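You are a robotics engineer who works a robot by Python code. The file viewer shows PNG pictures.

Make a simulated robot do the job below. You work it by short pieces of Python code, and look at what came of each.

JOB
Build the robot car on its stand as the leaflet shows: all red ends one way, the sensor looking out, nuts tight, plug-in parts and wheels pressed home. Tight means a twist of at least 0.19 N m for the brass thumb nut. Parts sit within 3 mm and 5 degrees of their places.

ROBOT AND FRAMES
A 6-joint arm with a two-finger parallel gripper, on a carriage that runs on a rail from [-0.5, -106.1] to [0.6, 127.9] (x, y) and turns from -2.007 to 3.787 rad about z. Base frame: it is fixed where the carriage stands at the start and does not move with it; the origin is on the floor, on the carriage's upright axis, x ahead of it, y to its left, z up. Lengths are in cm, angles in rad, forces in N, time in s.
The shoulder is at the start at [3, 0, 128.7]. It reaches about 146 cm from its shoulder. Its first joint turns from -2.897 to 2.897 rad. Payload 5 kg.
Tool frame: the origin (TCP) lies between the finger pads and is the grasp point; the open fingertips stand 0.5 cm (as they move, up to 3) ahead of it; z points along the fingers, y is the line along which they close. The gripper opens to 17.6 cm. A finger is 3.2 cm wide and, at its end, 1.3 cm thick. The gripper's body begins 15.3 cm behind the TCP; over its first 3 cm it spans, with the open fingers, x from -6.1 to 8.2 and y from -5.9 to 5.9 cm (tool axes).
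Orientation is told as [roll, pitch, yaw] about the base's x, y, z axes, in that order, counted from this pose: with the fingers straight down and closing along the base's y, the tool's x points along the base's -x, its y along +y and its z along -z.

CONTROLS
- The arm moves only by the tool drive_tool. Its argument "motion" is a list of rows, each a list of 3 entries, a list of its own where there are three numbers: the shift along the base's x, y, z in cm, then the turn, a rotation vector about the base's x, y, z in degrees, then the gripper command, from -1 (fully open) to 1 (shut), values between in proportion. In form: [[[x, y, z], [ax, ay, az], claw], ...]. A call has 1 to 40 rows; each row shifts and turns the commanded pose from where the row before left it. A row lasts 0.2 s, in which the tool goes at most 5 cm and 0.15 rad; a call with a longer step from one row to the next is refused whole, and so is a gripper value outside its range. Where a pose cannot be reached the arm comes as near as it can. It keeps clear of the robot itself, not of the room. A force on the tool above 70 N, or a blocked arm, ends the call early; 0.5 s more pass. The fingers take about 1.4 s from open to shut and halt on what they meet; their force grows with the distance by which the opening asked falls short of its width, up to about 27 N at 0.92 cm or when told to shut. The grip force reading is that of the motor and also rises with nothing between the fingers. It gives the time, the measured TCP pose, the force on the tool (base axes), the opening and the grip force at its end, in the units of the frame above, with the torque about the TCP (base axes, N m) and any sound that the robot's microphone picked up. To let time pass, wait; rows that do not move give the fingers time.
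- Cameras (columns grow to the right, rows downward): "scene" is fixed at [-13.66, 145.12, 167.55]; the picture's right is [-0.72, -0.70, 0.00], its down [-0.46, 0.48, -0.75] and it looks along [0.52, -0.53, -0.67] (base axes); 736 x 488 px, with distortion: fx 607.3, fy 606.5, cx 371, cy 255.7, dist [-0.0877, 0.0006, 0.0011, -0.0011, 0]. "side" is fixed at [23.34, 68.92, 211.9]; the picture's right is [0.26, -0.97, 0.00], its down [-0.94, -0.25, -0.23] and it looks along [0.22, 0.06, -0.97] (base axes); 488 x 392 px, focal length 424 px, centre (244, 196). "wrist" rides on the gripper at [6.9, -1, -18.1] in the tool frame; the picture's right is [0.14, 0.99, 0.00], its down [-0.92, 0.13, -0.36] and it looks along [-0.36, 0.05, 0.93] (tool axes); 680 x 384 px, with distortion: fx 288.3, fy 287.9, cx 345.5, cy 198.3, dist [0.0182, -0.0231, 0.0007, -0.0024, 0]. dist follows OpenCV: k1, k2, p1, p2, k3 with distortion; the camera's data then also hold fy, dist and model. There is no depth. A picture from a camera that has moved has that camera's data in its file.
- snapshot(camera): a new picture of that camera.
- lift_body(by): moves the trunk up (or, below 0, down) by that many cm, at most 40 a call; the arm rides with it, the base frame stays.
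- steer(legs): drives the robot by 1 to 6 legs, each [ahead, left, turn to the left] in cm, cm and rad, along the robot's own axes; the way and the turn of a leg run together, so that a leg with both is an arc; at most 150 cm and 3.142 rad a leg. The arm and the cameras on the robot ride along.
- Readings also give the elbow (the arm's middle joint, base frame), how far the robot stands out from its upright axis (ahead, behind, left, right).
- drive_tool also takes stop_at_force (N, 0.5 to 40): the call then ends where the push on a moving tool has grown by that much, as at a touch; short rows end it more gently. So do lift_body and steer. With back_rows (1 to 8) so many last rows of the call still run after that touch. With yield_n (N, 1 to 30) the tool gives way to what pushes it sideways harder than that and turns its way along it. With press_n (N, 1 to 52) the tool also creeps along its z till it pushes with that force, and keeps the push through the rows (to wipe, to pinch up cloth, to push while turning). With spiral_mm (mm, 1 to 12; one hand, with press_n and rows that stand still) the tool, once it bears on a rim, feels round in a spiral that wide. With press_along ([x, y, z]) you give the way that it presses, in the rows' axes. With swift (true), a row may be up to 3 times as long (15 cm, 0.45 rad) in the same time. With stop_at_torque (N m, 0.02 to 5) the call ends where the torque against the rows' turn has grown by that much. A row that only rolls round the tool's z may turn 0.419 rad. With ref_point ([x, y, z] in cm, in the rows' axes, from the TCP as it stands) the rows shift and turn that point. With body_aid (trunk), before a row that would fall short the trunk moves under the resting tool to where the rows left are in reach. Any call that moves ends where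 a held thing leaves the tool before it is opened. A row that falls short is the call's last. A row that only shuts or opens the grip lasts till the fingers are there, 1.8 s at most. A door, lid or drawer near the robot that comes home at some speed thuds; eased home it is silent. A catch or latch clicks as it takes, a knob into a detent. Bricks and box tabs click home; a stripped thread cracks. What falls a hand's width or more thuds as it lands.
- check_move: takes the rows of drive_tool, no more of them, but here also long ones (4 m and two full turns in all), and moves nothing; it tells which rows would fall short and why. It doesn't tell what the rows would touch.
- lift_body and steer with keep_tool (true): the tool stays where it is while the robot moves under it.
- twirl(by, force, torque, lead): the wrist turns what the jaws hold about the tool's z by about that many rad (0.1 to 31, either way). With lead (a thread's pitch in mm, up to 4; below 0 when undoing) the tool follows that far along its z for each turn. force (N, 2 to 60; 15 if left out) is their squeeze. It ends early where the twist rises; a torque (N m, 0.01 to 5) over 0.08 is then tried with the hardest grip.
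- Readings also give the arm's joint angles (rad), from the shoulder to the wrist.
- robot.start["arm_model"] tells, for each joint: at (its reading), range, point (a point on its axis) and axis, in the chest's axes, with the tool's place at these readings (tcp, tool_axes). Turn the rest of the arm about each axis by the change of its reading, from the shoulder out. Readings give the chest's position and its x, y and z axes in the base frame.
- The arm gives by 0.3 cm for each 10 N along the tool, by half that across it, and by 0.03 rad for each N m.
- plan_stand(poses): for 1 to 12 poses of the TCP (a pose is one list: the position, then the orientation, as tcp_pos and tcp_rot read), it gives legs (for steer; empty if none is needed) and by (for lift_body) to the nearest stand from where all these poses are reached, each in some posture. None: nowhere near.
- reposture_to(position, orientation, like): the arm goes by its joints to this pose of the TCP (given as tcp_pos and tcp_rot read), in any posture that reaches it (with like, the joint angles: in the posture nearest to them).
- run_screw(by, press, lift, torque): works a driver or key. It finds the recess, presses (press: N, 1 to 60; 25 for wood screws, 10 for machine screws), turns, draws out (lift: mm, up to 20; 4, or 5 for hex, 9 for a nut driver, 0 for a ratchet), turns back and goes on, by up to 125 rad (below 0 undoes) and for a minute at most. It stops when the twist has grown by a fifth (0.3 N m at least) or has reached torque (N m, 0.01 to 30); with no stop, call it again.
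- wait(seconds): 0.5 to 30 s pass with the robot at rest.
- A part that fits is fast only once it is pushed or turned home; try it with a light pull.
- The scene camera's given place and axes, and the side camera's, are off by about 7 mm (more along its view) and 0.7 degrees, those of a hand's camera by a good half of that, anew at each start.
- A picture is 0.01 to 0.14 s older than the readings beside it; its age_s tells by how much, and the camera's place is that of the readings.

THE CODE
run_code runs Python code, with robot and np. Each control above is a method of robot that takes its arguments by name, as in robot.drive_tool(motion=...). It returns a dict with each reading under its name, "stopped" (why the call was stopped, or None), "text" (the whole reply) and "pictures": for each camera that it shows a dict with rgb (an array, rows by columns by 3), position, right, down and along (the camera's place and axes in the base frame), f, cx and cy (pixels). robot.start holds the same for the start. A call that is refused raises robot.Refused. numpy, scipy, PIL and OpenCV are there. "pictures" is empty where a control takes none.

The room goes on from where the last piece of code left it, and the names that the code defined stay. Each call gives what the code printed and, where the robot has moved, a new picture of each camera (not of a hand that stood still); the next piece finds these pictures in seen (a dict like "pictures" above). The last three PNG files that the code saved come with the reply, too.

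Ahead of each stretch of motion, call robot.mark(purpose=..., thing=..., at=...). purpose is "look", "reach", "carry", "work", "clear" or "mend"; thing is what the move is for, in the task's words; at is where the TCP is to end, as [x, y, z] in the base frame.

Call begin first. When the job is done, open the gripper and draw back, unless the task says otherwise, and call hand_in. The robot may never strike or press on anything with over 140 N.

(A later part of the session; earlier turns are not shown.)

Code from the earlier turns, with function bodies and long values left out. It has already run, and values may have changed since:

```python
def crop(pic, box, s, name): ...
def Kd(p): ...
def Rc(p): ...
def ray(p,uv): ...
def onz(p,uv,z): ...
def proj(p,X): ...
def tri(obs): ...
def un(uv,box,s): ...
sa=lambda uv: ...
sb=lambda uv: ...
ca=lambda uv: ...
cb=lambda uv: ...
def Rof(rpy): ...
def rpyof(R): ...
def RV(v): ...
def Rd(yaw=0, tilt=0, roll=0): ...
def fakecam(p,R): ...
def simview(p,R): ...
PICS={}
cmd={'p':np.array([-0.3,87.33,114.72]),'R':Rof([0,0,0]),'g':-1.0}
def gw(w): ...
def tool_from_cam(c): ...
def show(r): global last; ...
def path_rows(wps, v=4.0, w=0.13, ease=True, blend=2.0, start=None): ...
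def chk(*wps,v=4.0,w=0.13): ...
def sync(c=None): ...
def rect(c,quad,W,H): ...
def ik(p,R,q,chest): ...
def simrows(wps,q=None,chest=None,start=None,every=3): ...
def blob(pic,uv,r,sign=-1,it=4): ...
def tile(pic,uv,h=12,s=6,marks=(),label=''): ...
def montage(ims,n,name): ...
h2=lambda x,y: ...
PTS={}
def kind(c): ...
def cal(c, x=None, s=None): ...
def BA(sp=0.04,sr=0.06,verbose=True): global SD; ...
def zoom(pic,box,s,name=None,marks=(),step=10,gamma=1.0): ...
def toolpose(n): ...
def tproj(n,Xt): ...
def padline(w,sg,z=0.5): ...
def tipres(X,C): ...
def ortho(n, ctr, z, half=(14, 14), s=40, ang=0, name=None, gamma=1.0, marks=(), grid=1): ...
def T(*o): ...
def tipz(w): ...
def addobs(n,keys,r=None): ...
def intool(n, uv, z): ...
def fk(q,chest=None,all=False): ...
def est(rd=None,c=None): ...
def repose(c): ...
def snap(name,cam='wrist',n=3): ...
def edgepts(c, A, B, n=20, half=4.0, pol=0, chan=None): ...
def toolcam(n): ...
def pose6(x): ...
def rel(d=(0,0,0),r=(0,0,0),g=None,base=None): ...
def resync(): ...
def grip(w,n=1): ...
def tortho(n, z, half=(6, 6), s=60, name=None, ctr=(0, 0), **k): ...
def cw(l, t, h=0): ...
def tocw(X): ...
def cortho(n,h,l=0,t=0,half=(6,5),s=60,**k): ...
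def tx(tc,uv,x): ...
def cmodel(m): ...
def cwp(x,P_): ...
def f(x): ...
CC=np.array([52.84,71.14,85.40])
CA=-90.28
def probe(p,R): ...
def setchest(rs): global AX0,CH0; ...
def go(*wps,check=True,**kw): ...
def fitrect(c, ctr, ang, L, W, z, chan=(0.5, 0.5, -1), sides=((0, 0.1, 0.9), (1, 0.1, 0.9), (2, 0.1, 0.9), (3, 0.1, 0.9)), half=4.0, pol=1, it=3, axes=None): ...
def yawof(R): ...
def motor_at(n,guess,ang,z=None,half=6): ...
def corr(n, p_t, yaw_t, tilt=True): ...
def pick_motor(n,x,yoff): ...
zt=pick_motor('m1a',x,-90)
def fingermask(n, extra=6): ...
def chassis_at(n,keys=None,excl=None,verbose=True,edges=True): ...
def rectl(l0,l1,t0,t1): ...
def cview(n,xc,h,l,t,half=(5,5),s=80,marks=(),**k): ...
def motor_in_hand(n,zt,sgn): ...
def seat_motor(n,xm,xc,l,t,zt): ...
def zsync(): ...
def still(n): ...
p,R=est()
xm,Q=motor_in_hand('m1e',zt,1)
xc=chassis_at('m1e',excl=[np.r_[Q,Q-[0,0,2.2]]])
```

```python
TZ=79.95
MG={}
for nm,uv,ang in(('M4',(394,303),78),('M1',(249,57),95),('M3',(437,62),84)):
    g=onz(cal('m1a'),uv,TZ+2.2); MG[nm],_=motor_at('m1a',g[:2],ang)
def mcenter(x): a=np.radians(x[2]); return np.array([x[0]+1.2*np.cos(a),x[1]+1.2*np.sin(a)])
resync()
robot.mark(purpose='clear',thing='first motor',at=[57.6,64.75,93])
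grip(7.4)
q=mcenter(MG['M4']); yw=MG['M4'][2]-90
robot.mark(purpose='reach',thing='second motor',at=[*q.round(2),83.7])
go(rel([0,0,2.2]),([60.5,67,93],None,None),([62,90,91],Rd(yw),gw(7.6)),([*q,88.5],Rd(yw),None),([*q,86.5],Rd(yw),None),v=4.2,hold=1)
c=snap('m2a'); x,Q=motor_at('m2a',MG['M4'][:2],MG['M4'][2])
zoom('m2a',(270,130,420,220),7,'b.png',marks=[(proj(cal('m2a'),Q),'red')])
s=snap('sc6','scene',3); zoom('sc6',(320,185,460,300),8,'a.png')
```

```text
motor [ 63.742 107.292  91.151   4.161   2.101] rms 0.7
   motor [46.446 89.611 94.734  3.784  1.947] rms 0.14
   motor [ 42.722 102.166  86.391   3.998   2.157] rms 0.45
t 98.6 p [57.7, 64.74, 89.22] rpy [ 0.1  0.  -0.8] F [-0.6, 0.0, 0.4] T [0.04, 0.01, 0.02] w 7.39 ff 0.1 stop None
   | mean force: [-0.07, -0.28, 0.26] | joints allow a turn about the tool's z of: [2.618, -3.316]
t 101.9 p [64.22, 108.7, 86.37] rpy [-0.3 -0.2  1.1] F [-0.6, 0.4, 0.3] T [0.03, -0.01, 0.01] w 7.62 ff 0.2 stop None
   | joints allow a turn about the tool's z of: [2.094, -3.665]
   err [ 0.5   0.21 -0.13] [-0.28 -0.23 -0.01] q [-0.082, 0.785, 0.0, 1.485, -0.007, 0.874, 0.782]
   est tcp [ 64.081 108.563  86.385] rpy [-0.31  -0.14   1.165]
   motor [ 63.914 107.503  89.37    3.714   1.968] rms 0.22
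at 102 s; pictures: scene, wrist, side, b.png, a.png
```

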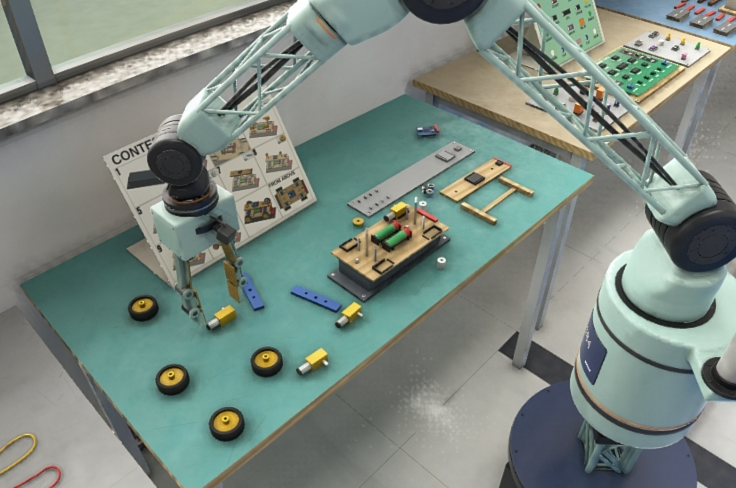

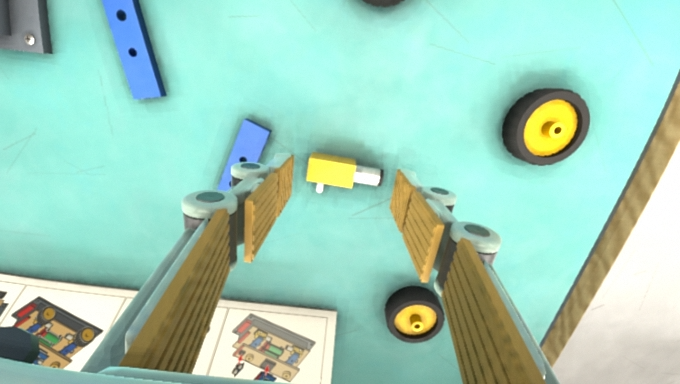

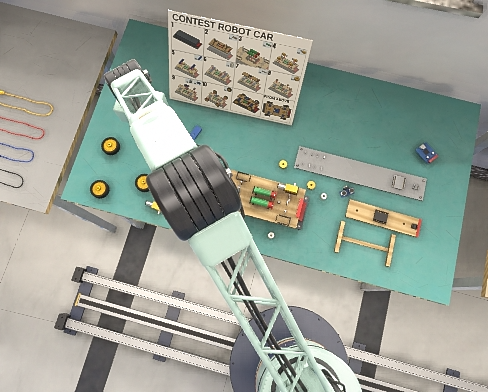

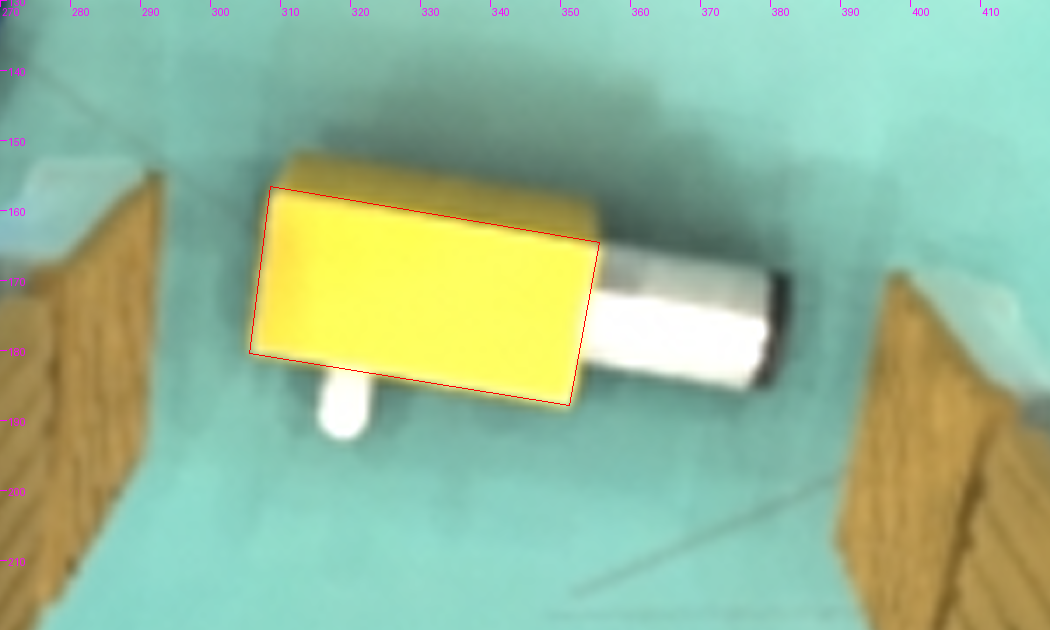

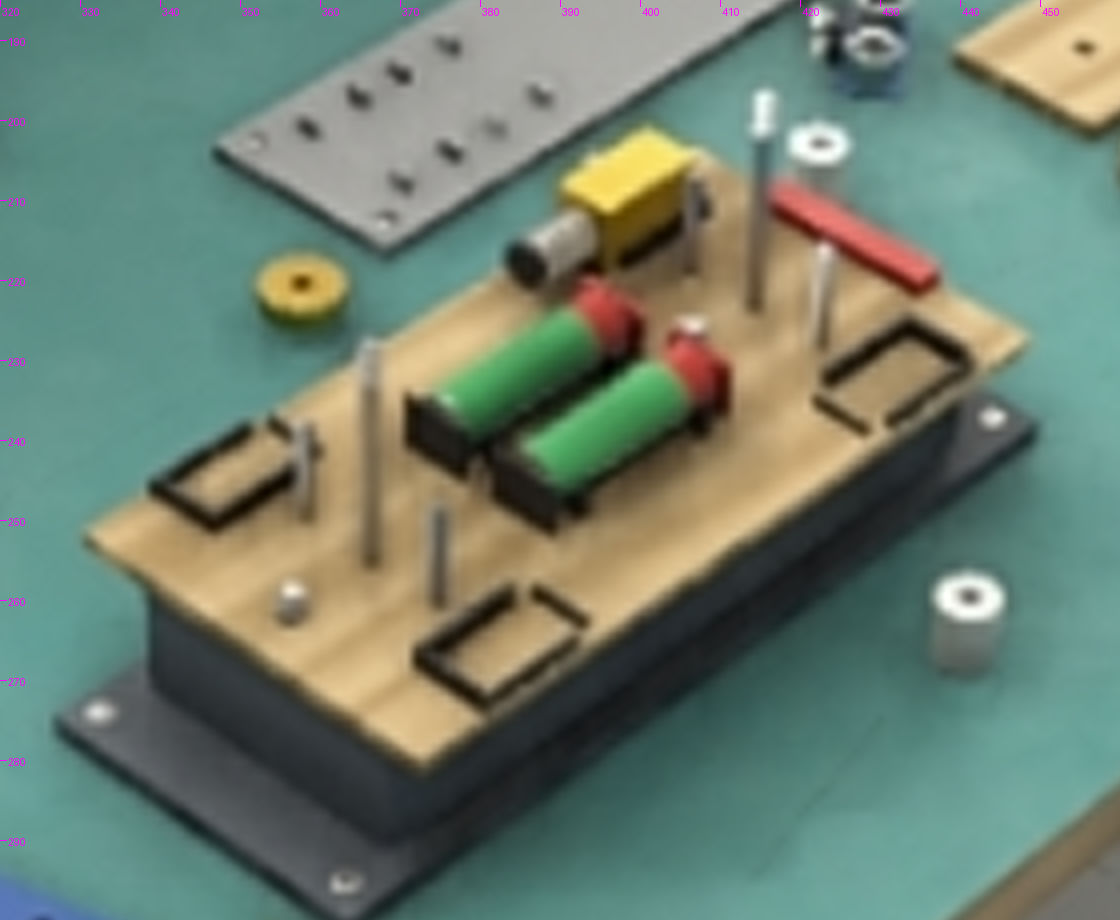

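```python
def pick_motor(n,x,yoff):
    a=np.radians(x[2]); pt=np.array([x[0]+1.2*np.cos(a),x[1]+1.2*np.sin(a),83.75]); pc,Rc_=corr(n,pt,x[2]+yoff,tilt=False)
    go((pc+[0,0,1.3],Rc_,None),(pc,Rc_,None),v=1.2)
    grip(5.0); p,R=est(); assert 5.8<last['width']<6.4; return p[2]-(TZ+2.2)
def off():  # standing offset between my commanded pose and the measured one
    p,R=est(); return cmd['p']-p
zt=pick_motor('m2a',x,-90); print('top face at tool z',zt); o=off(); print(o)
tg=cw(-6.3,-4.82,0)
robot.mark(purpose='carry',thing='second motor into the rear near pocket',at=[*tg[:2].round(2),89.2])
go(rel([0,0,3]),([55,98,90],Rd(80),None),([48.5,86,91.8],Rd(165),None),([tg[0]+o[0],tg[1]+o[1]+.5,91.6],Rd(CA+270),None),([tg[0]+o[0],tg[1]+o[1],90.3+o[2]],Rd(CA+270),None),v=4,w=0.14,hold=2)
c=snap('m2b'); xm,Q=motor_in_hand('m2b',zt,1); xc=chassis_at('m2b',excl=[np.r_[Q,Q-[0,0,2.2]]]); print(cwp(xc,[-7.5,-4.82,0])[0][:2]-xm[:2])
zoom('m2b',(280,140,400,220),9,'b.png',marks=[(proj(cal('m2b'),Q),'red')])
```

```text
t 103.0 p [63.52, 108.55, 83.79] rpy [-0.3  0.  -0.7] F [0.4, 0.5, -0.7] T [-0.02, -0.01, 0.02] w 7.62 ff 0.0 stop None
   | joints allow a turn about the tool's z of: [2.094, -3.84]
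   err [-0.04 -0.08 -0.08] [-0.29  0.   -0.1 ] q [-0.086, 0.808, 0.0, 1.504, -0.005, 0.833, 0.819]
t 103.8 p [63.59, 108.77, 83.69] rpy [-0.3 -0.1 -0.7] F [0.0, -0.1, -0.1] T [-0.03, -0.01, 0.03] w 6.1 ff 27.2 stop None
   | mean force: [0.3, 0.08, 0.15] | joints allow a turn about the tool's z of: [2.094, -3.84]
top face at tool z 1.6111364414520324
[-0.022 -0.088  0.104]
t 109.5 p [48.06, 77.09, 90.13] rpy [  0.1  -0.2 179.5] F [1.2, 0.7, -0.1] T [-0.03, -0.01, 0.0] w 6.1 ff 26.7 stop None
   | mean force: [0.25, -0.62, -1.18] | joints allow a turn about the tool's z of: [5.411, -0.349]
   err [ 0.03 -0.29 -0.27] [-0.06  0.23 -0.27] q [0.113, 0.384, 0.0, 2.244, 0.0, 0.517, -2.531]
   est tcp [48.11  77.124 90.197] rpy [  0.095  -0.187 179.487]
   motor [ 48.143  78.309 269.259   3.652   2.525] rms 0.45
   chassis [ 52.856  71.152 -90.358] ['g1aRp', 'g1aRm'] 45 rms 0.25
[-0.06   0.374]
at 110 s; pictures: scene, wrist, side, b.png
```

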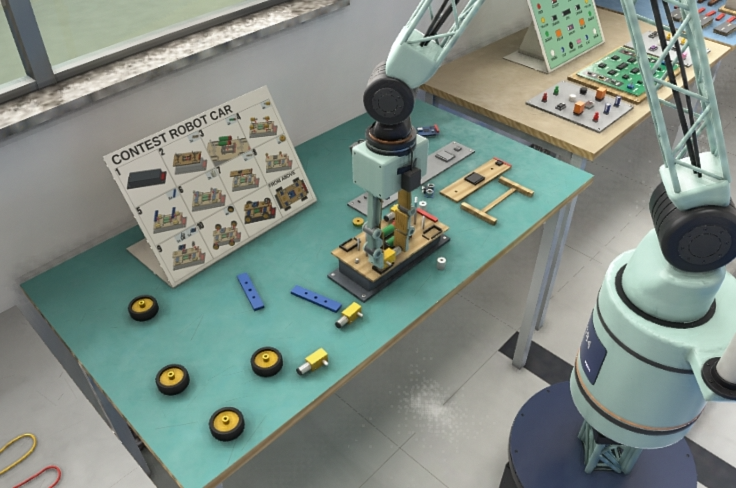

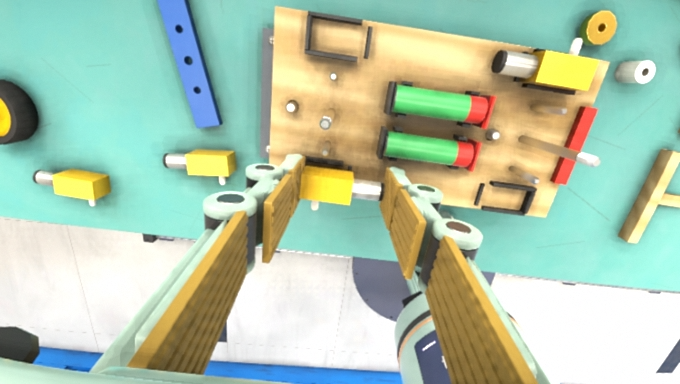

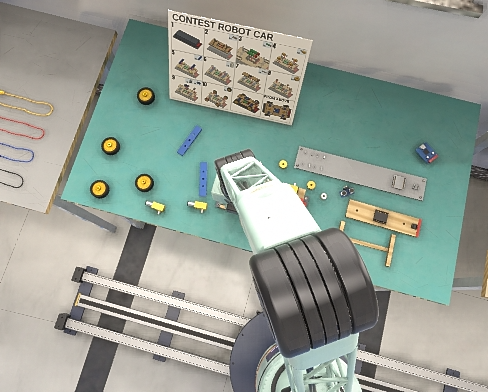

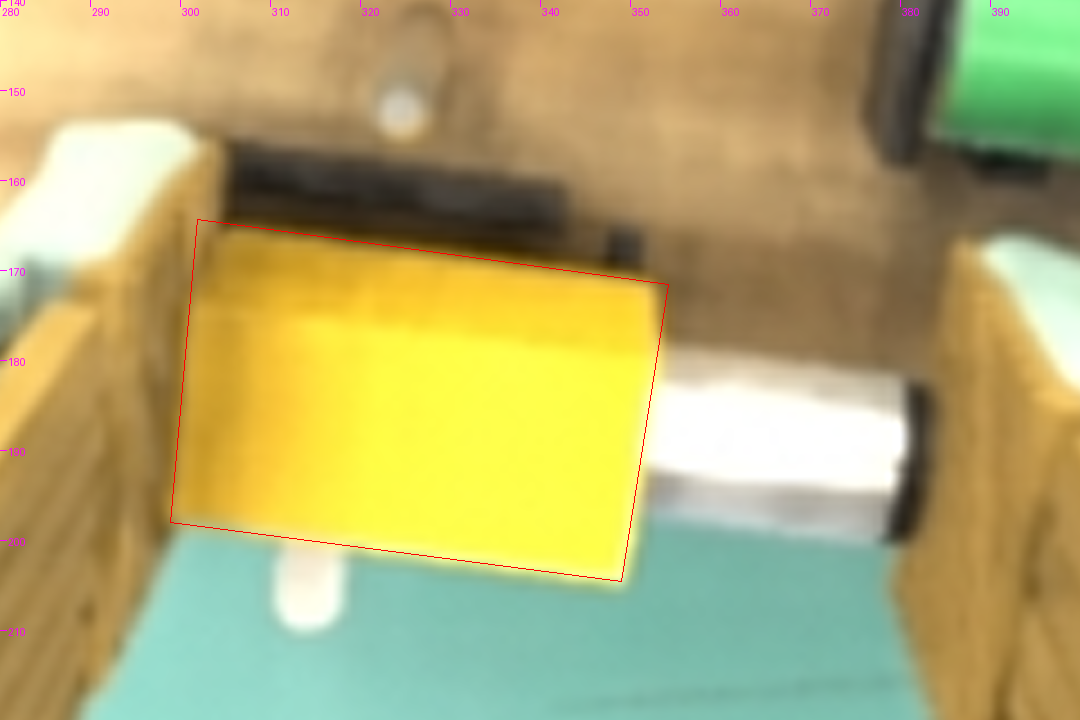

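```python
def motor_in_hand(n,zt,sgn=1):
    p,R=toolpose(n); q=p+R@[0,-1.2*sgn,zt]
    x,e,Q=fitrect(cal(n),q[:2],yawof(R)+90*sgn,3.66,1.93,q[2],sides=((0,.1,.9),(2,.1,.9),(3 if sgn>0 else 1,.35,.95)),half=5)
    print('   motor',x,'rms',round(e,2)); return x,Q
def seat_motor(n,l,t,zt,sgn=1):
    xm,Q=motor_in_hand(n,zt,sgn); xc=chassis_at(n,excl=[np.r_[Q,Q-[0,0,2.2]]])
    p,R=toolpose(n); tg=cwp(xc,[l,t,0])[0]; dy=((xc[2]-xm[2]+90)%180)-90
    d=np.r_[tg[:2]-xm[:2],0]; drop=p[2]-zt-2.2-CC[2]; print('   corr',d,dy,'drop',drop)
    assert np.abs(d).max()<.7 and abs(dy)<3 and abs(xm[4]-1.93)<.1
    go(rel(d+[0,0,-max(drop-1.0,0)],[0,0,dy]),rel(d+[0,0,-drop-.6],[0,0,dy]),v=0.25,stop_at_force=5)
    hb=est()[0][2]-zt-2.2-CC[2]; print('   motor bottom over chassis',round(hb,2))
    if hb>0.3:
        show(robot.drive_tool(motion=still(3),press_n=6,spiral_mm=3)); hb=est()[0][2]-zt-2.2-CC[2]; print('   motor bottom over chassis',round(hb,2))
    resync(); c=snap(n+'x'); xm,Q=motor_in_hand(n+'x',zt,sgn); xc=chassis_at(n+'x',excl=[np.r_[Q,Q-[0,0,2.2]]]); print('   left',cwp(xc,[l,t,0])[0][:2]-xm[:2])
    zoom(n+'x',(280,140,400,220),7,'b.png',marks=[(proj(cal(n+'x'),Q),'red')]); return hb
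hb=seat_motor('m2b',-7.5,-4.82,zt)
```

```text
motor [ 47.835  78.314 269.422   3.667   1.93 ] rms 0.18
   chassis [ 52.856  71.152 -90.358] ['g1aRp', 'g1aRm'] 45 rms 0.25
   corr [0.248 0.368 0.   ] 0.21976570564385156 drop 0.9862238617975976
t 111.8 p [48.38, 77.49, 89.27] rpy [  0.1  -0.2 179.9] F [-0.3, -1.0, 0.7] T [0.01, 0.02, -0.01] w 6.1 ff 26.4 stop stopped in row 9: the force on the tool changed by as much as was asked; the commanded pose now lies on the row's line, as far along as the tool got
   | joints allow a turn about the tool's z of: [5.411, -0.349] | stopped in row 9: the force on the tool changed by as much as was asked; the commanded pose now lies on the row's line, as far along as the tool got
   err [ 0.1  -0.25  0.45] [-0.06  0.23 -0.09] q [0.11, 0.401, 0.0, 2.243, 0.002, 0.501, -2.536]
   motor bottom over chassis 0.08
   est tcp [48.364 77.514 89.256] rpy [  0.053  -0.194 179.868]
   motor [ 48.075  78.702 270.197   3.665   1.93 ] rms 0.19
   chassis [ 52.889  71.149 -90.489] ['g1aRp', 'g1aRm'] 43 rms 0.29
   left [ 0.058 -0.013]
at 112 s; pictures: scene, wrist, side, b.png
```

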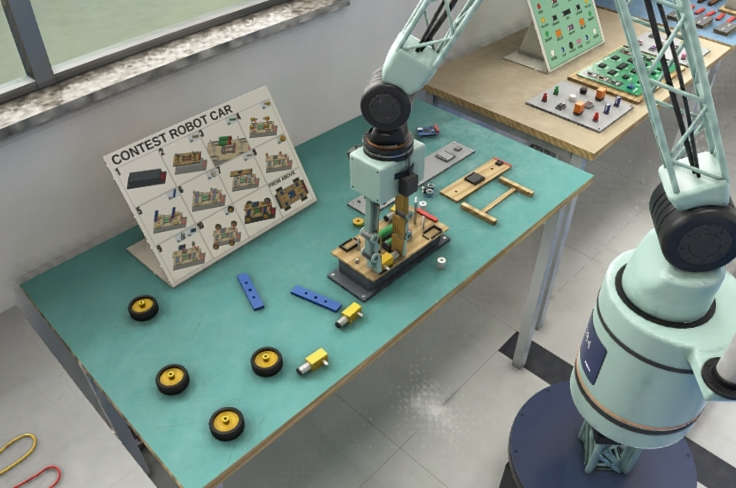

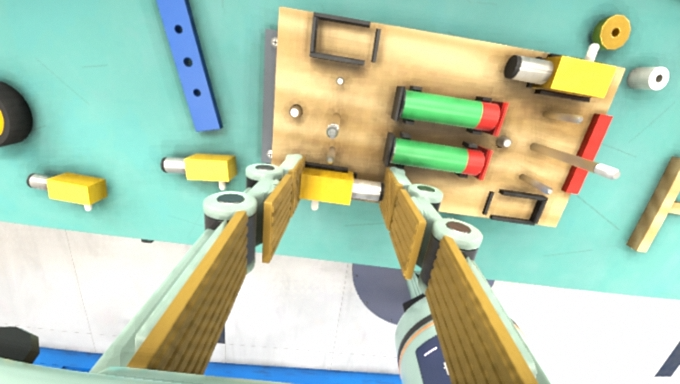

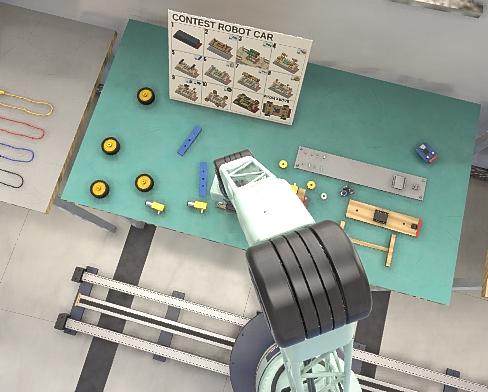

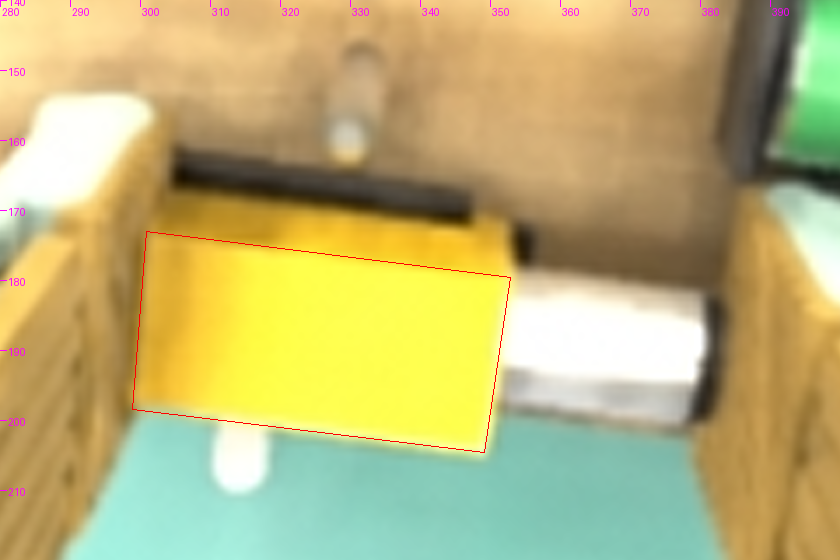

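```python
def motor_in_hand(n,zt,sgn=1):
    p,R=toolpose(n); q=p+R@[0,-1.2*sgn,zt]
    x,e,Q=fitrect(cal(n),q[:2],yawof(R)+90*sgn,3.66,1.93,q[2],sides=((0,.1,.9),(2,.1,.9),(3,.35,.95) if sgn>0 else (1,.05,.65)),half=5)
    print('   motor',x,'rms',round(e,2)); return x,Q
robot.mark(purpose='clear',thing='second motor',at=[48.3,77.5,92.3])
grip(7.3)
q=mcenter(MG['M1']); yw=MG['M1'][2]+90
robot.mark(purpose='reach',thing='third motor',at=[*q.round(2),83.7])
go(rel([0,0,2.8]),([46.6,87,92],Rd(yw),None),([*q,90],Rd(yw),None),([*q,86.5],Rd(yw),None),v=3.5,hold=1)
c=snap('m3a'); x,Q=motor_at('m3a',MG['M1'][:2],MG['M1'][2],half=3)
zoom('m3a',(270,130,420,220),7,'b.png',marks=[(proj(cal('m3a'),Q),'red')])
```

```text
t 112.5 p [48.51, 77.54, 89.07] rpy [  0.   -0.2 179.9] F [0.0, 0.4, 0.1] T [-0.02, -0.04, -0.02] w 7.31 ff 0.1 stop None
   | mean force: [-0.58, 0.04, 0.46] | joints allow a turn about the tool's z of: [5.411, -0.349]
t 114.8 p [46.27, 91.06, 86.48] rpy [  -0.2    0.3 -175.2] F [-0.1, 0.1, -0.5] T [0.02, -0.02, 0.02] w 7.31 ff 0.0 stop None
   | joints allow a turn about the tool's z of: [5.411, -0.524]
   err [-0.08  0.25 -0.02] [ 0.25 -0.27  0.06] q [-0.086, 0.508, 0.0, 2.112, 0.0, 0.517, -2.423]
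   est tcp [46.285 91.024 86.487] rpy [  -0.176    0.231 -175.239]
   motor [46.603 89.565 94.842  3.708  2.387] rms 0.34
at 115 s; pictures: scene, wrist, side, b.png
```

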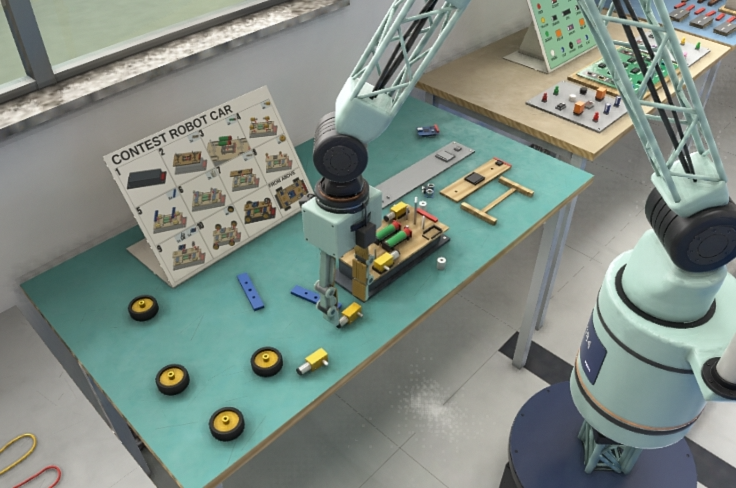

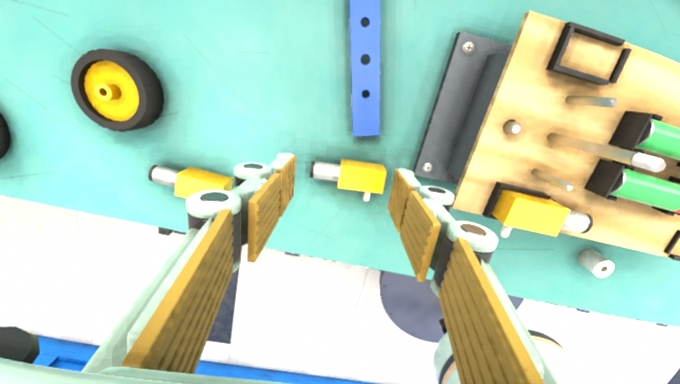

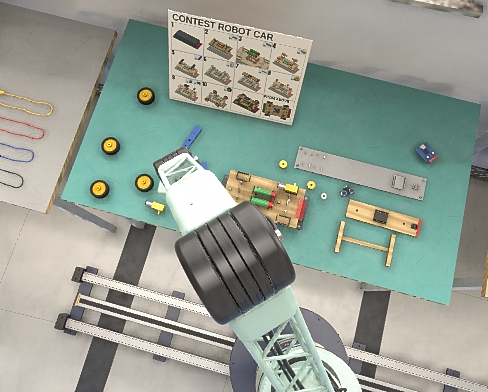

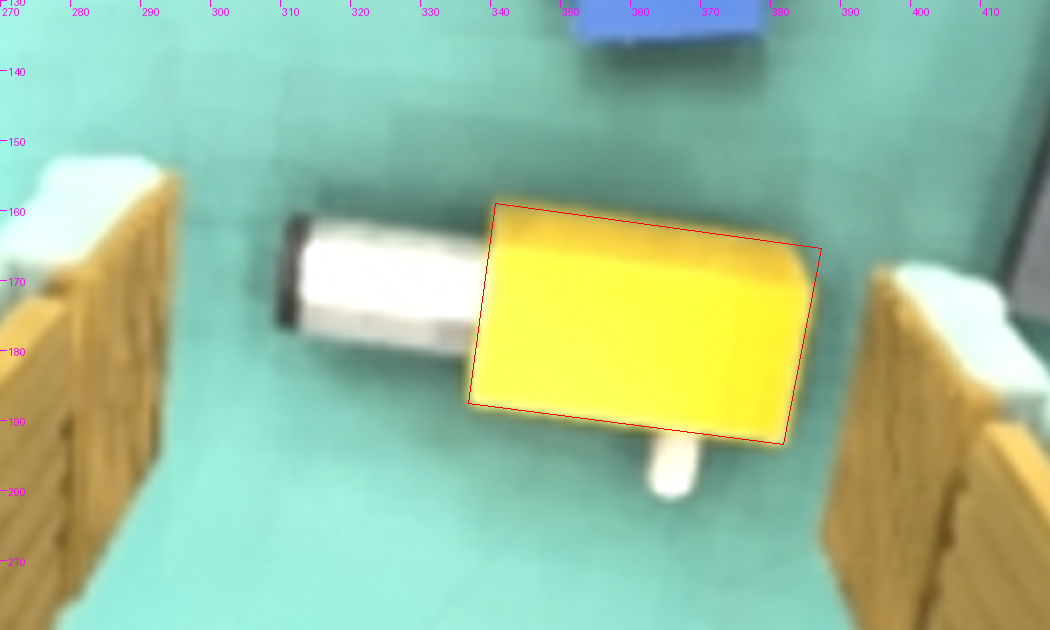

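```python
def motor_table(n,guess,sgn):
    x,e,Q=fitrect(cal(n),guess[:2],guess[2],3.71,1.94,TZ+2.2,sides=((0,.1,.9),(2,.1,.9),(3,.35,.95) if sgn>0 else (1,.05,.65)),half=5)
    print('   motor',x,'rms',round(e,2)); assert e<.4 and abs(x[3]-3.71)<.12; return x,Q
x,Q=motor_table('m3a',MG['M1'],-1)
zt=pick_motor('m3a',x,90); o=off(); print(zt,o)
tg=cw(6.3,-4.82,0)
robot.mark(purpose='carry',thing='third motor into the front near pocket',at=[*tg[:2].round(2),89.2])
go(rel([0,0.2,3]),([46.3,90,92.6],None,None),([47,72,92.8],Rd(CA+270),None),([tg[0]+o[0],tg[1]+o[1]+.4,91.8],Rd(CA+270),None),([tg[0]+o[0],tg[1]+o[1],90.35+o[2]],Rd(CA+270),None),v=3.8,hold=2)
c=snap('m3b'); hb=seat_motor('m3b',7.5,-4.82,zt,-1)
```

```text
motor [46.367 89.542 94.254  3.715  1.94 ] rms 0.23
t 116.0 p [46.44, 90.83, 83.73] rpy [  -0.2    0.4 -175.7] F [-0.2, -0.3, -0.2] T [0.05, 0.0, -0.01] w 7.31 ff 0.0 stop None
   | joints allow a turn about the tool's z of: [5.411, -0.524]
   err [ 0.1   0.31 -0.03] [ 0.26 -0.38  0.05] q [-0.08, 0.545, 0.0, 2.131, 0.0, 0.461, -2.419]
t 116.7 p [46.44, 90.82, 83.73] rpy [  -0.3    0.4 -175.7] F [0.7, -0.4, 1.3] T [0.0, -0.01, 0.0] w 6.07 ff 26.9 stop None
   | mean force: [-0.34, -0.23, 0.32] | joints allow a turn about the tool's z of: [5.411, -0.524]
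1.5190398731141812 [-0.097 -0.164  0.094]
t 119.5 p [47.68, 64.8, 90.42] rpy [  0.    0.1 179.9] F [-0.3, 0.6, 0.7] T [-0.06, 0.0, -0.01] w 6.07 ff 26.2 stop None
   | mean force: [0.12, -0.72, -1.05] | joints allow a turn about the tool's z of: [5.76, -0.175]
   err [-0.21  0.1  -0.02] [-0.   -0.06  0.19] q [0.316, 0.316, 0.0, 2.375, -0.002, 0.447, -2.738]
   est tcp [47.719 64.817 90.392] rpy [ -0.014   0.175 179.921]
   motor [47.626 63.637 89.852  3.657  1.93 ] rms 0.2
   chassis [ 52.842  71.073 -90.525] ['rodF', 'g1aFp', 'g1aFm'] 32 rms 0.33
   corr [ 0.328 -0.019  0.   ] -0.3767506763345523 drop 1.2725992817115923
t 121.0 p [48.24, 65.01, 89.85] rpy [ -0.1   0.1 179.5] F [0.5, 0.6, 1.5] T [0.02, 0.01, 0.0] w 6.07 ff 26.4 stop stopped in row 5: the force on the tool changed by as much as was asked; the commanded pose now lies on the row's line, as far along as the tool got
   | joints allow a turn about the tool's z of: [5.76, -0.175] | stopped in row 5: the force on the tool changed by as much as was asked; the commanded pose now lies on the row's line, as far along as the tool got
   err [0.02 0.33 1.28] [ 0.11 -0.12  0.11] q [0.319, 0.33, 0.0, 2.368, 0.0, 0.442, -2.735]
   motor bottom over chassis 0.75
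t 125.5 p [48.12, 64.98, 89.15] rpy [ -0.1   0.1 179.5] F [0.3, 0.1, 1.2] T [0.01, -0.03, -0.02] w 6.07 ff 26.5 stop stopped in row 3: it sank and bears again, or is held from two sides; the commanded pose is now the measured one
   | mean force: [-0.19, -0.05, 4.28] | joints allow a turn about the tool's z of: [5.76, -0.175] | the tool went since the first touch: [-0.19, -0.1, -0.69] | stopped in row 3: it sank and bears again, or is held from two sides; the commanded pose is now the measured one
   motor bottom over chassis 0.05
   est tcp [48.01  64.838 89.157] rpy [ -0.058   0.091 179.479]
   motor [47.901 63.662 89.585  3.652  1.93 ] rms 0.24
   chassis [ 52.816  71.096 -90.24 ] ['rodF', 'g1aFp'] 33 rms 0.34
   left [ 0.063 -0.045]
at 125 s; pictures: scene, wrist, side, b.png
```

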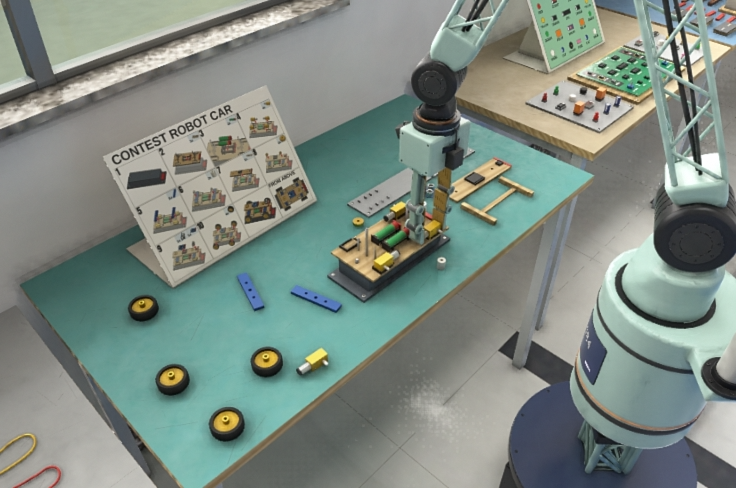

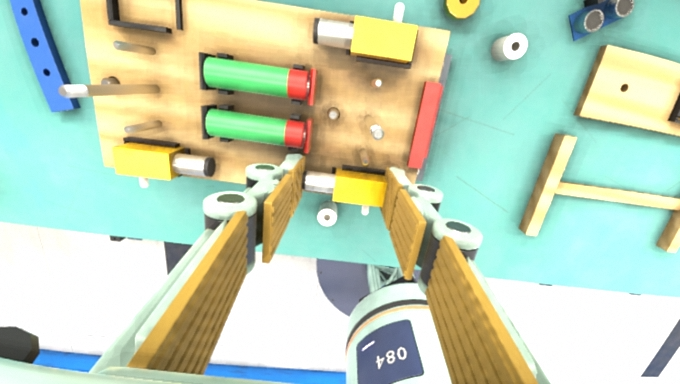

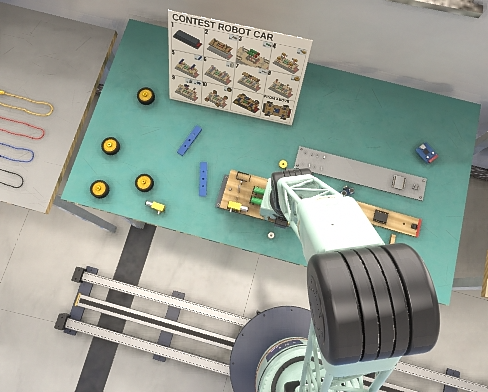

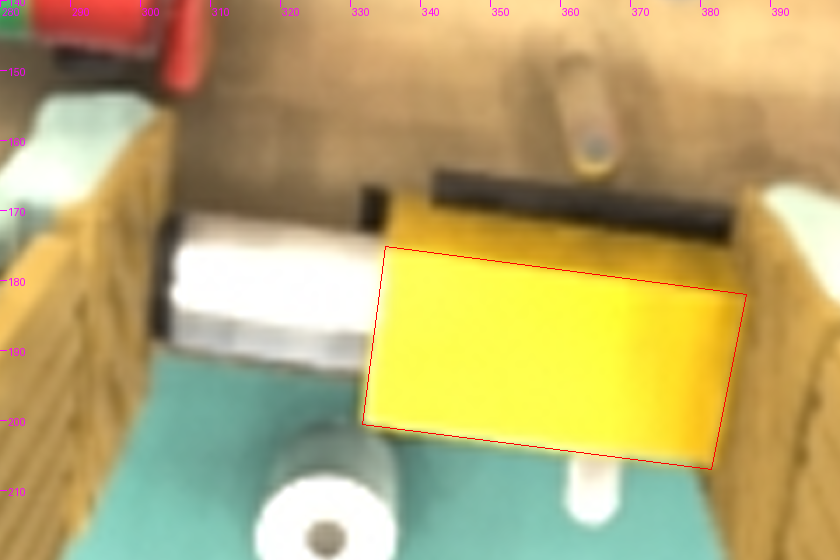

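```python
robot.mark(purpose='clear',thing='third motor',at=[48,64.8,92.3])
grip(7.3)
g3=np.array([42.75,102.25,85.0]); q=mcenter(g3); yw=g3[2]+90
robot.mark(purpose='reach',thing='fourth motor',at=[*q.round(2),83.7])
go(rel([0,0,3.0]),([46.5,70,92.8],None,None),([43.2,98,91],Rd(yw),gw(7.6)),([*q,88.5],Rd(yw),None),([*q,86.5],Rd(yw),None),v=4.2,hold=1)
c=snap('m4a'); x,Q=motor_table('m4a',g3,-1)
zoom('m4a',(270,130,420,220),7,'b.png',marks=[(proj(cal('m4a'),Q),'red')])
```

```text
t 126.0 p [48.12, 64.98, 89.15] rpy [ -0.1   0.1 179.5] F [0.1, -0.3, 0.0] T [-0.03, 0.03, 0.02] w 7.29 ff 0.0 stop None
   | mean force: [-0.13, 0.0, 0.19] | joints allow a turn about the tool's z of: [5.76, -0.175]
t 129.5 p [42.72, 103.57, 86.44] rpy [ -0.1   0.1 174.8] F [-0.5, 0.5, -0.1] T [0.01, -0.02, 0.03] w 7.61 ff 0.0 stop None
   | joints allow a turn about the tool's z of: [5.061, -0.873]
   err [-0.13  0.12 -0.06] [ 0.11 -0.07 -0.25] q [-0.248, 0.585, 0.0, 1.943, 0.0, 0.614, -2.089]
   est tcp [ 42.66  103.518  86.344] rpy [ -0.037   0.021 174.867]
   motor [ 42.583 102.239  85.723   3.721   1.94 ] rms 0.22
at 130 s; pictures: scene, wrist, side, b.png
```

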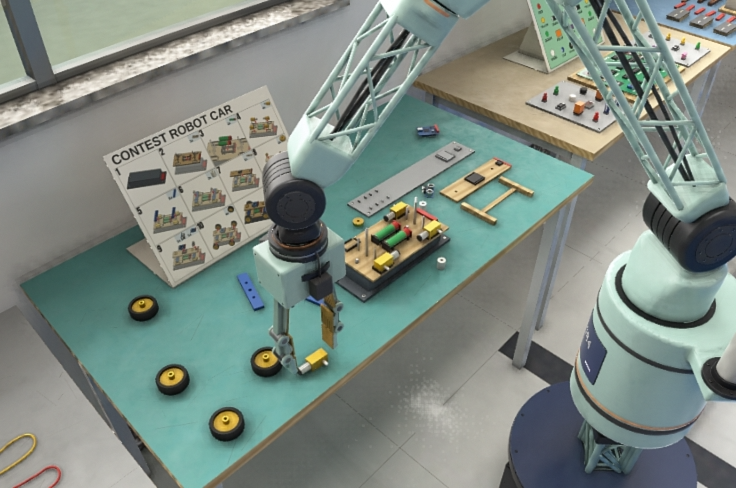

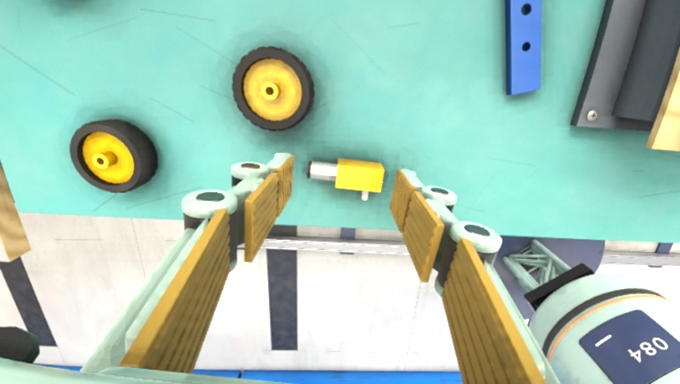

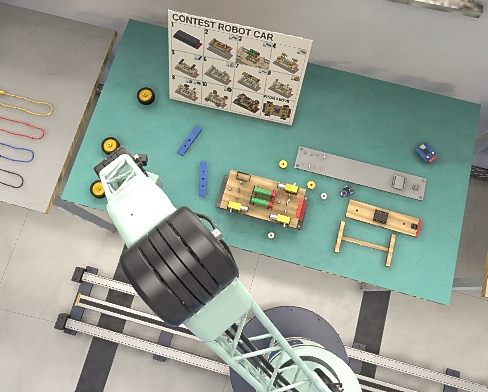

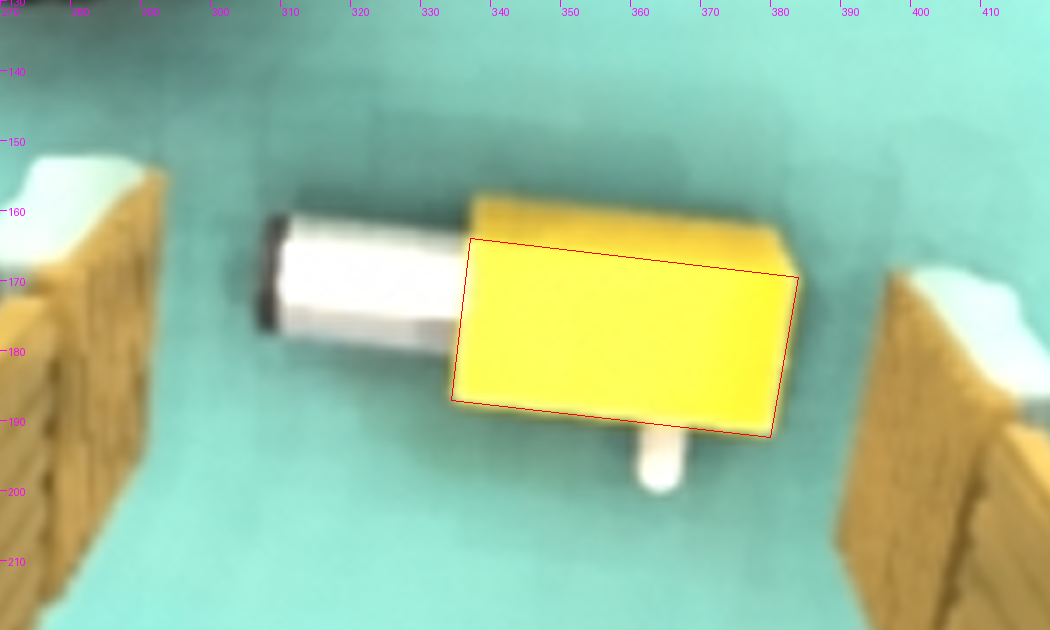

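```python
zt=pick_motor('m4a',x,90); o=off(); print(zt,o)
tg=cw(-6.3,4.82,0)
robot.mark(purpose='carry',thing='fourth motor into the rear far pocket',at=[*tg[:2].round(2),89.2])
go(rel([0,0,4]),([50,96,91],Rd(90),None),([57.8,86,91.8],Rd(12),None),([tg[0]+o[0],tg[1]+o[1]+.5,91.6],Rd(CA+90),None),([tg[0]+o[0],tg[1]+o[1],90.35+o[2]],Rd(CA+90),None),v=4,w=0.14,hold=2)
c=snap('m4b'); hb=seat_motor('m4b',-7.5,4.82,zt,-1)
```

```text
t 130.7 p [42.95, 103.39, 83.77] rpy [ -0.1   0.1 175.7] F [-0.8, 0.3, 0.6] T [-0.04, 0.05, 0.03] w 7.61 ff 0.0 stop None
   | joints allow a turn about the tool's z of: [5.061, -0.873]
   err [ 0.08  0.03 -0.14] [ 0.05 -0.12 -0.13] q [-0.243, 0.616, 0.0, 1.955, 0.0, 0.571, -2.108]
t 131.5 p [42.94, 103.39, 83.8] rpy [ -0.1   0.1 175.7] F [-0.2, 0.0, 0.8] T [-0.02, 0.0, 0.01] w 6.1 ff 26.2 stop None
   | mean force: [-0.21, 0.29, 0.07] | joints allow a turn about the tool's z of: [5.061, -0.873]
1.5796030469394822 [-0.046  0.017  0.176]
t 137.3 p [57.71, 77.44, 90.44] rpy [-0.3  0.  -0.2] F [-0.2, 0.5, -1.1] T [-0.01, 0.03, -0.02] w 6.1 ff 27.2 stop None
   | mean force: [0.34, -0.41, -0.68] | joints allow a turn about the tool's z of: [2.443, -3.491]
   err [ 0.07  0.01 -0.09] [-0.29  0.    0.11] q [0.194, 0.464, 0.0, 2.068, -0.007, 0.613, 0.531]
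   est tcp [57.737 77.37  90.498] rpy [-0.317  0.026 -0.178]
   motor [ 57.982  78.532 -89.268   3.622   1.93 ] rms 0.2
   chassis [ 52.852  71.143 -90.396] ['rodR', 'g1aRp', 'g1aRm'] 37 rms 0.3
   corr [-0.259  0.078  0.   ] -1.1274491842850694 drop 1.3188494017352923
t 139.5 p [57.55, 77.47, 89.34] rpy [-0.2  0.1 -1.2] F [0.3, -0.3, 0.6] T [0.02, -0.01, 0.03] w 6.1 ff 26.3 stop stopped in row 9: the force on the tool changed by as much as was asked; the commanded pose now lies on the row's line, as far along as the tool got
   | joints allow a turn about the tool's z of: [2.443, -3.491] | stopped in row 9: the force on the tool changed by as much as was asked; the commanded pose now lies on the row's line, as far along as the tool got
   err [ 0.16 -0.04  0.73] [-0.17  0.06  0.2 ] q [0.192, 0.478, 0.0, 2.079, -0.005, 0.586, 0.55]
   motor bottom over chassis 0.14
   est tcp [57.553 77.448 89.296] rpy [-0.166  0.003 -1.231]
   motor [ 57.82   78.609 -90.262   3.62    1.93 ] rms 0.2
   chassis [ 52.884  71.172 -90.488] ['rodR', 'g1aRp', 'g1aRm'] 35 rms 0.39
   left [-0.053  0.021]
at 139 s; pictures: scene, wrist, side, b.png
```

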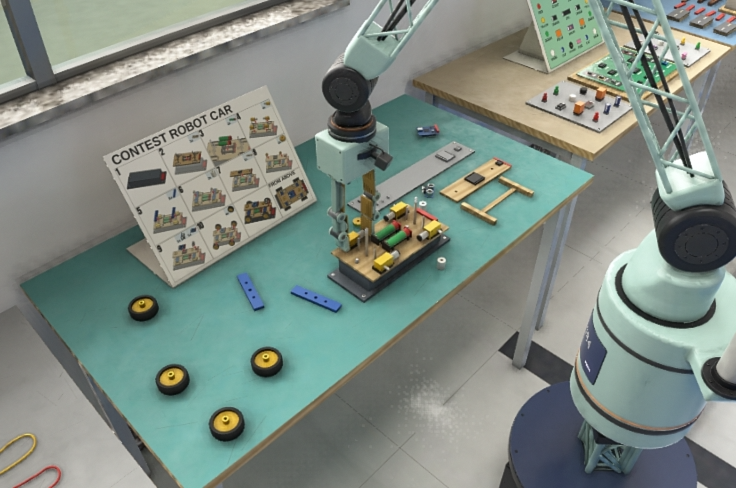

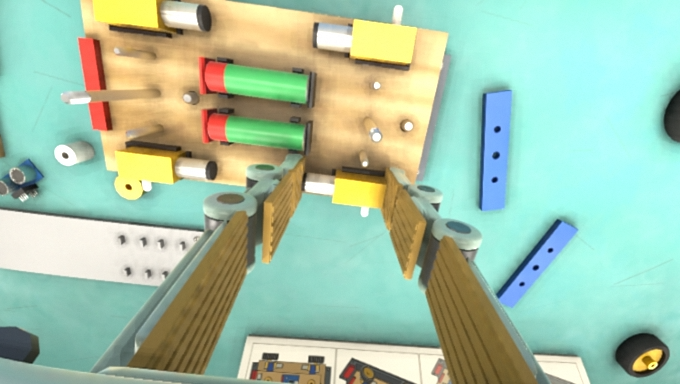

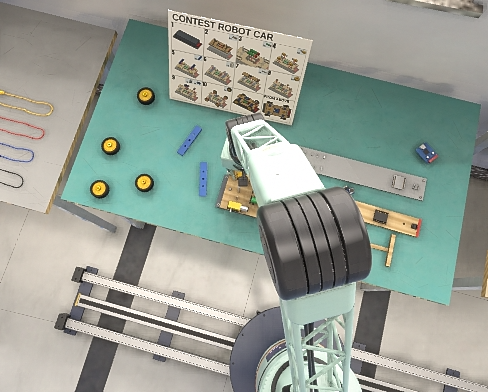

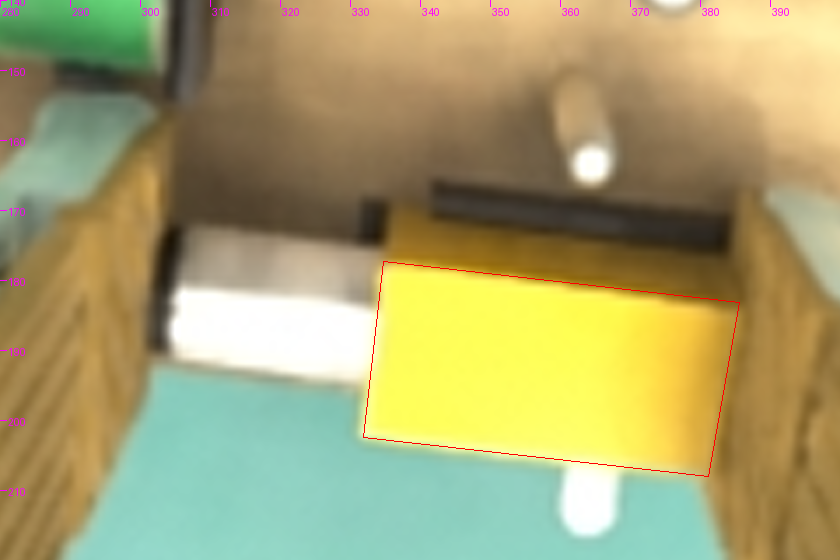

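```python
robot.mark(purpose='clear',thing='fourth motor',at=[57.55,77.45,92.3])
grip(7.3)
q=PTS['bar2'][:2]; yw=14.5
robot.mark(purpose='reach',thing='first clamp bar',at=[*q.round(2),83.15])
go(rel([0,0,2.8]),([57.5,84,92],Rd(4),gw(5)),([55.3,90.8,90],Rd(yw),gw(3.8)),([*q,86.0],Rd(yw),gw(3.8)),v=3.2,hold=1)
c=snap('b1a')
def holes(n,C,ang,z,d=2.39,rr=(.45,.55,.45)):
    c=cal(n); a=np.radians(ang); out=[];marks=[]
    for k,r_ in zip((-1,0,1),rr):
        X=np.array([C[0]+k*d*np.cos(a),C[1]+k*d*np.sin(a),z]); u=proj(c,X)[0]
        b=blob(PICS[n],u,r_*288/np.linalg.norm(X-c['position']),-1); out.append(onz(c,b,z)); marks.append((b,'red'))
    out=np.array(out); v=out[2]-out[0]; print('   holes',out.mean(0),np.degrees(np.arctan2(v[1],v[0])),np.linalg.norm(v)/2,out[1]-out.mean(0))
    return out.mean(0),np.degrees(np.arctan2(v[1],v[0])),marks
C,ang,mk=holes('b1a',q,yw,80.68)
zoom('b1a',(280,80,420,260),5,'b.png',marks=mk)
```

```text
t 140.0 p [57.56, 77.47, 89.34] rpy [-0.2  0.1 -1.2] F [0.2, -0.8, 0.8] T [0.04, 0.0, -0.01] w 7.27 ff 0.1 stop None
   | mean force: [-0.05, 0.07, 0.13] | joints allow a turn about the tool's z of: [2.443, -3.491]
t 142.5 p [55.08, 91.41, 85.97] rpy [ 0.2  0.2 14.3] F [0.9, 1.0, -0.3] T [0.0, 0.01, -0.01] w 3.84 ff 0.1 stop None
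   | joints allow a turn about the tool's z of: [2.443, -3.491]
   err [-0.03  0.12 -0.03] [ 0.17  0.28 -0.23] q [0.003, 0.581, 0.0, 1.962, 0.01, 0.599, 0.456]
   est tcp [55.044 91.413 85.931] rpy [ 0.253  0.187 14.222]
   holes [55.066 91.361 80.68 ] 14.745375602126874 2.389985693653561 [ 0.002 -0.012  0.   ]
at 142 s; pictures: scene, wrist, side, b.png
```

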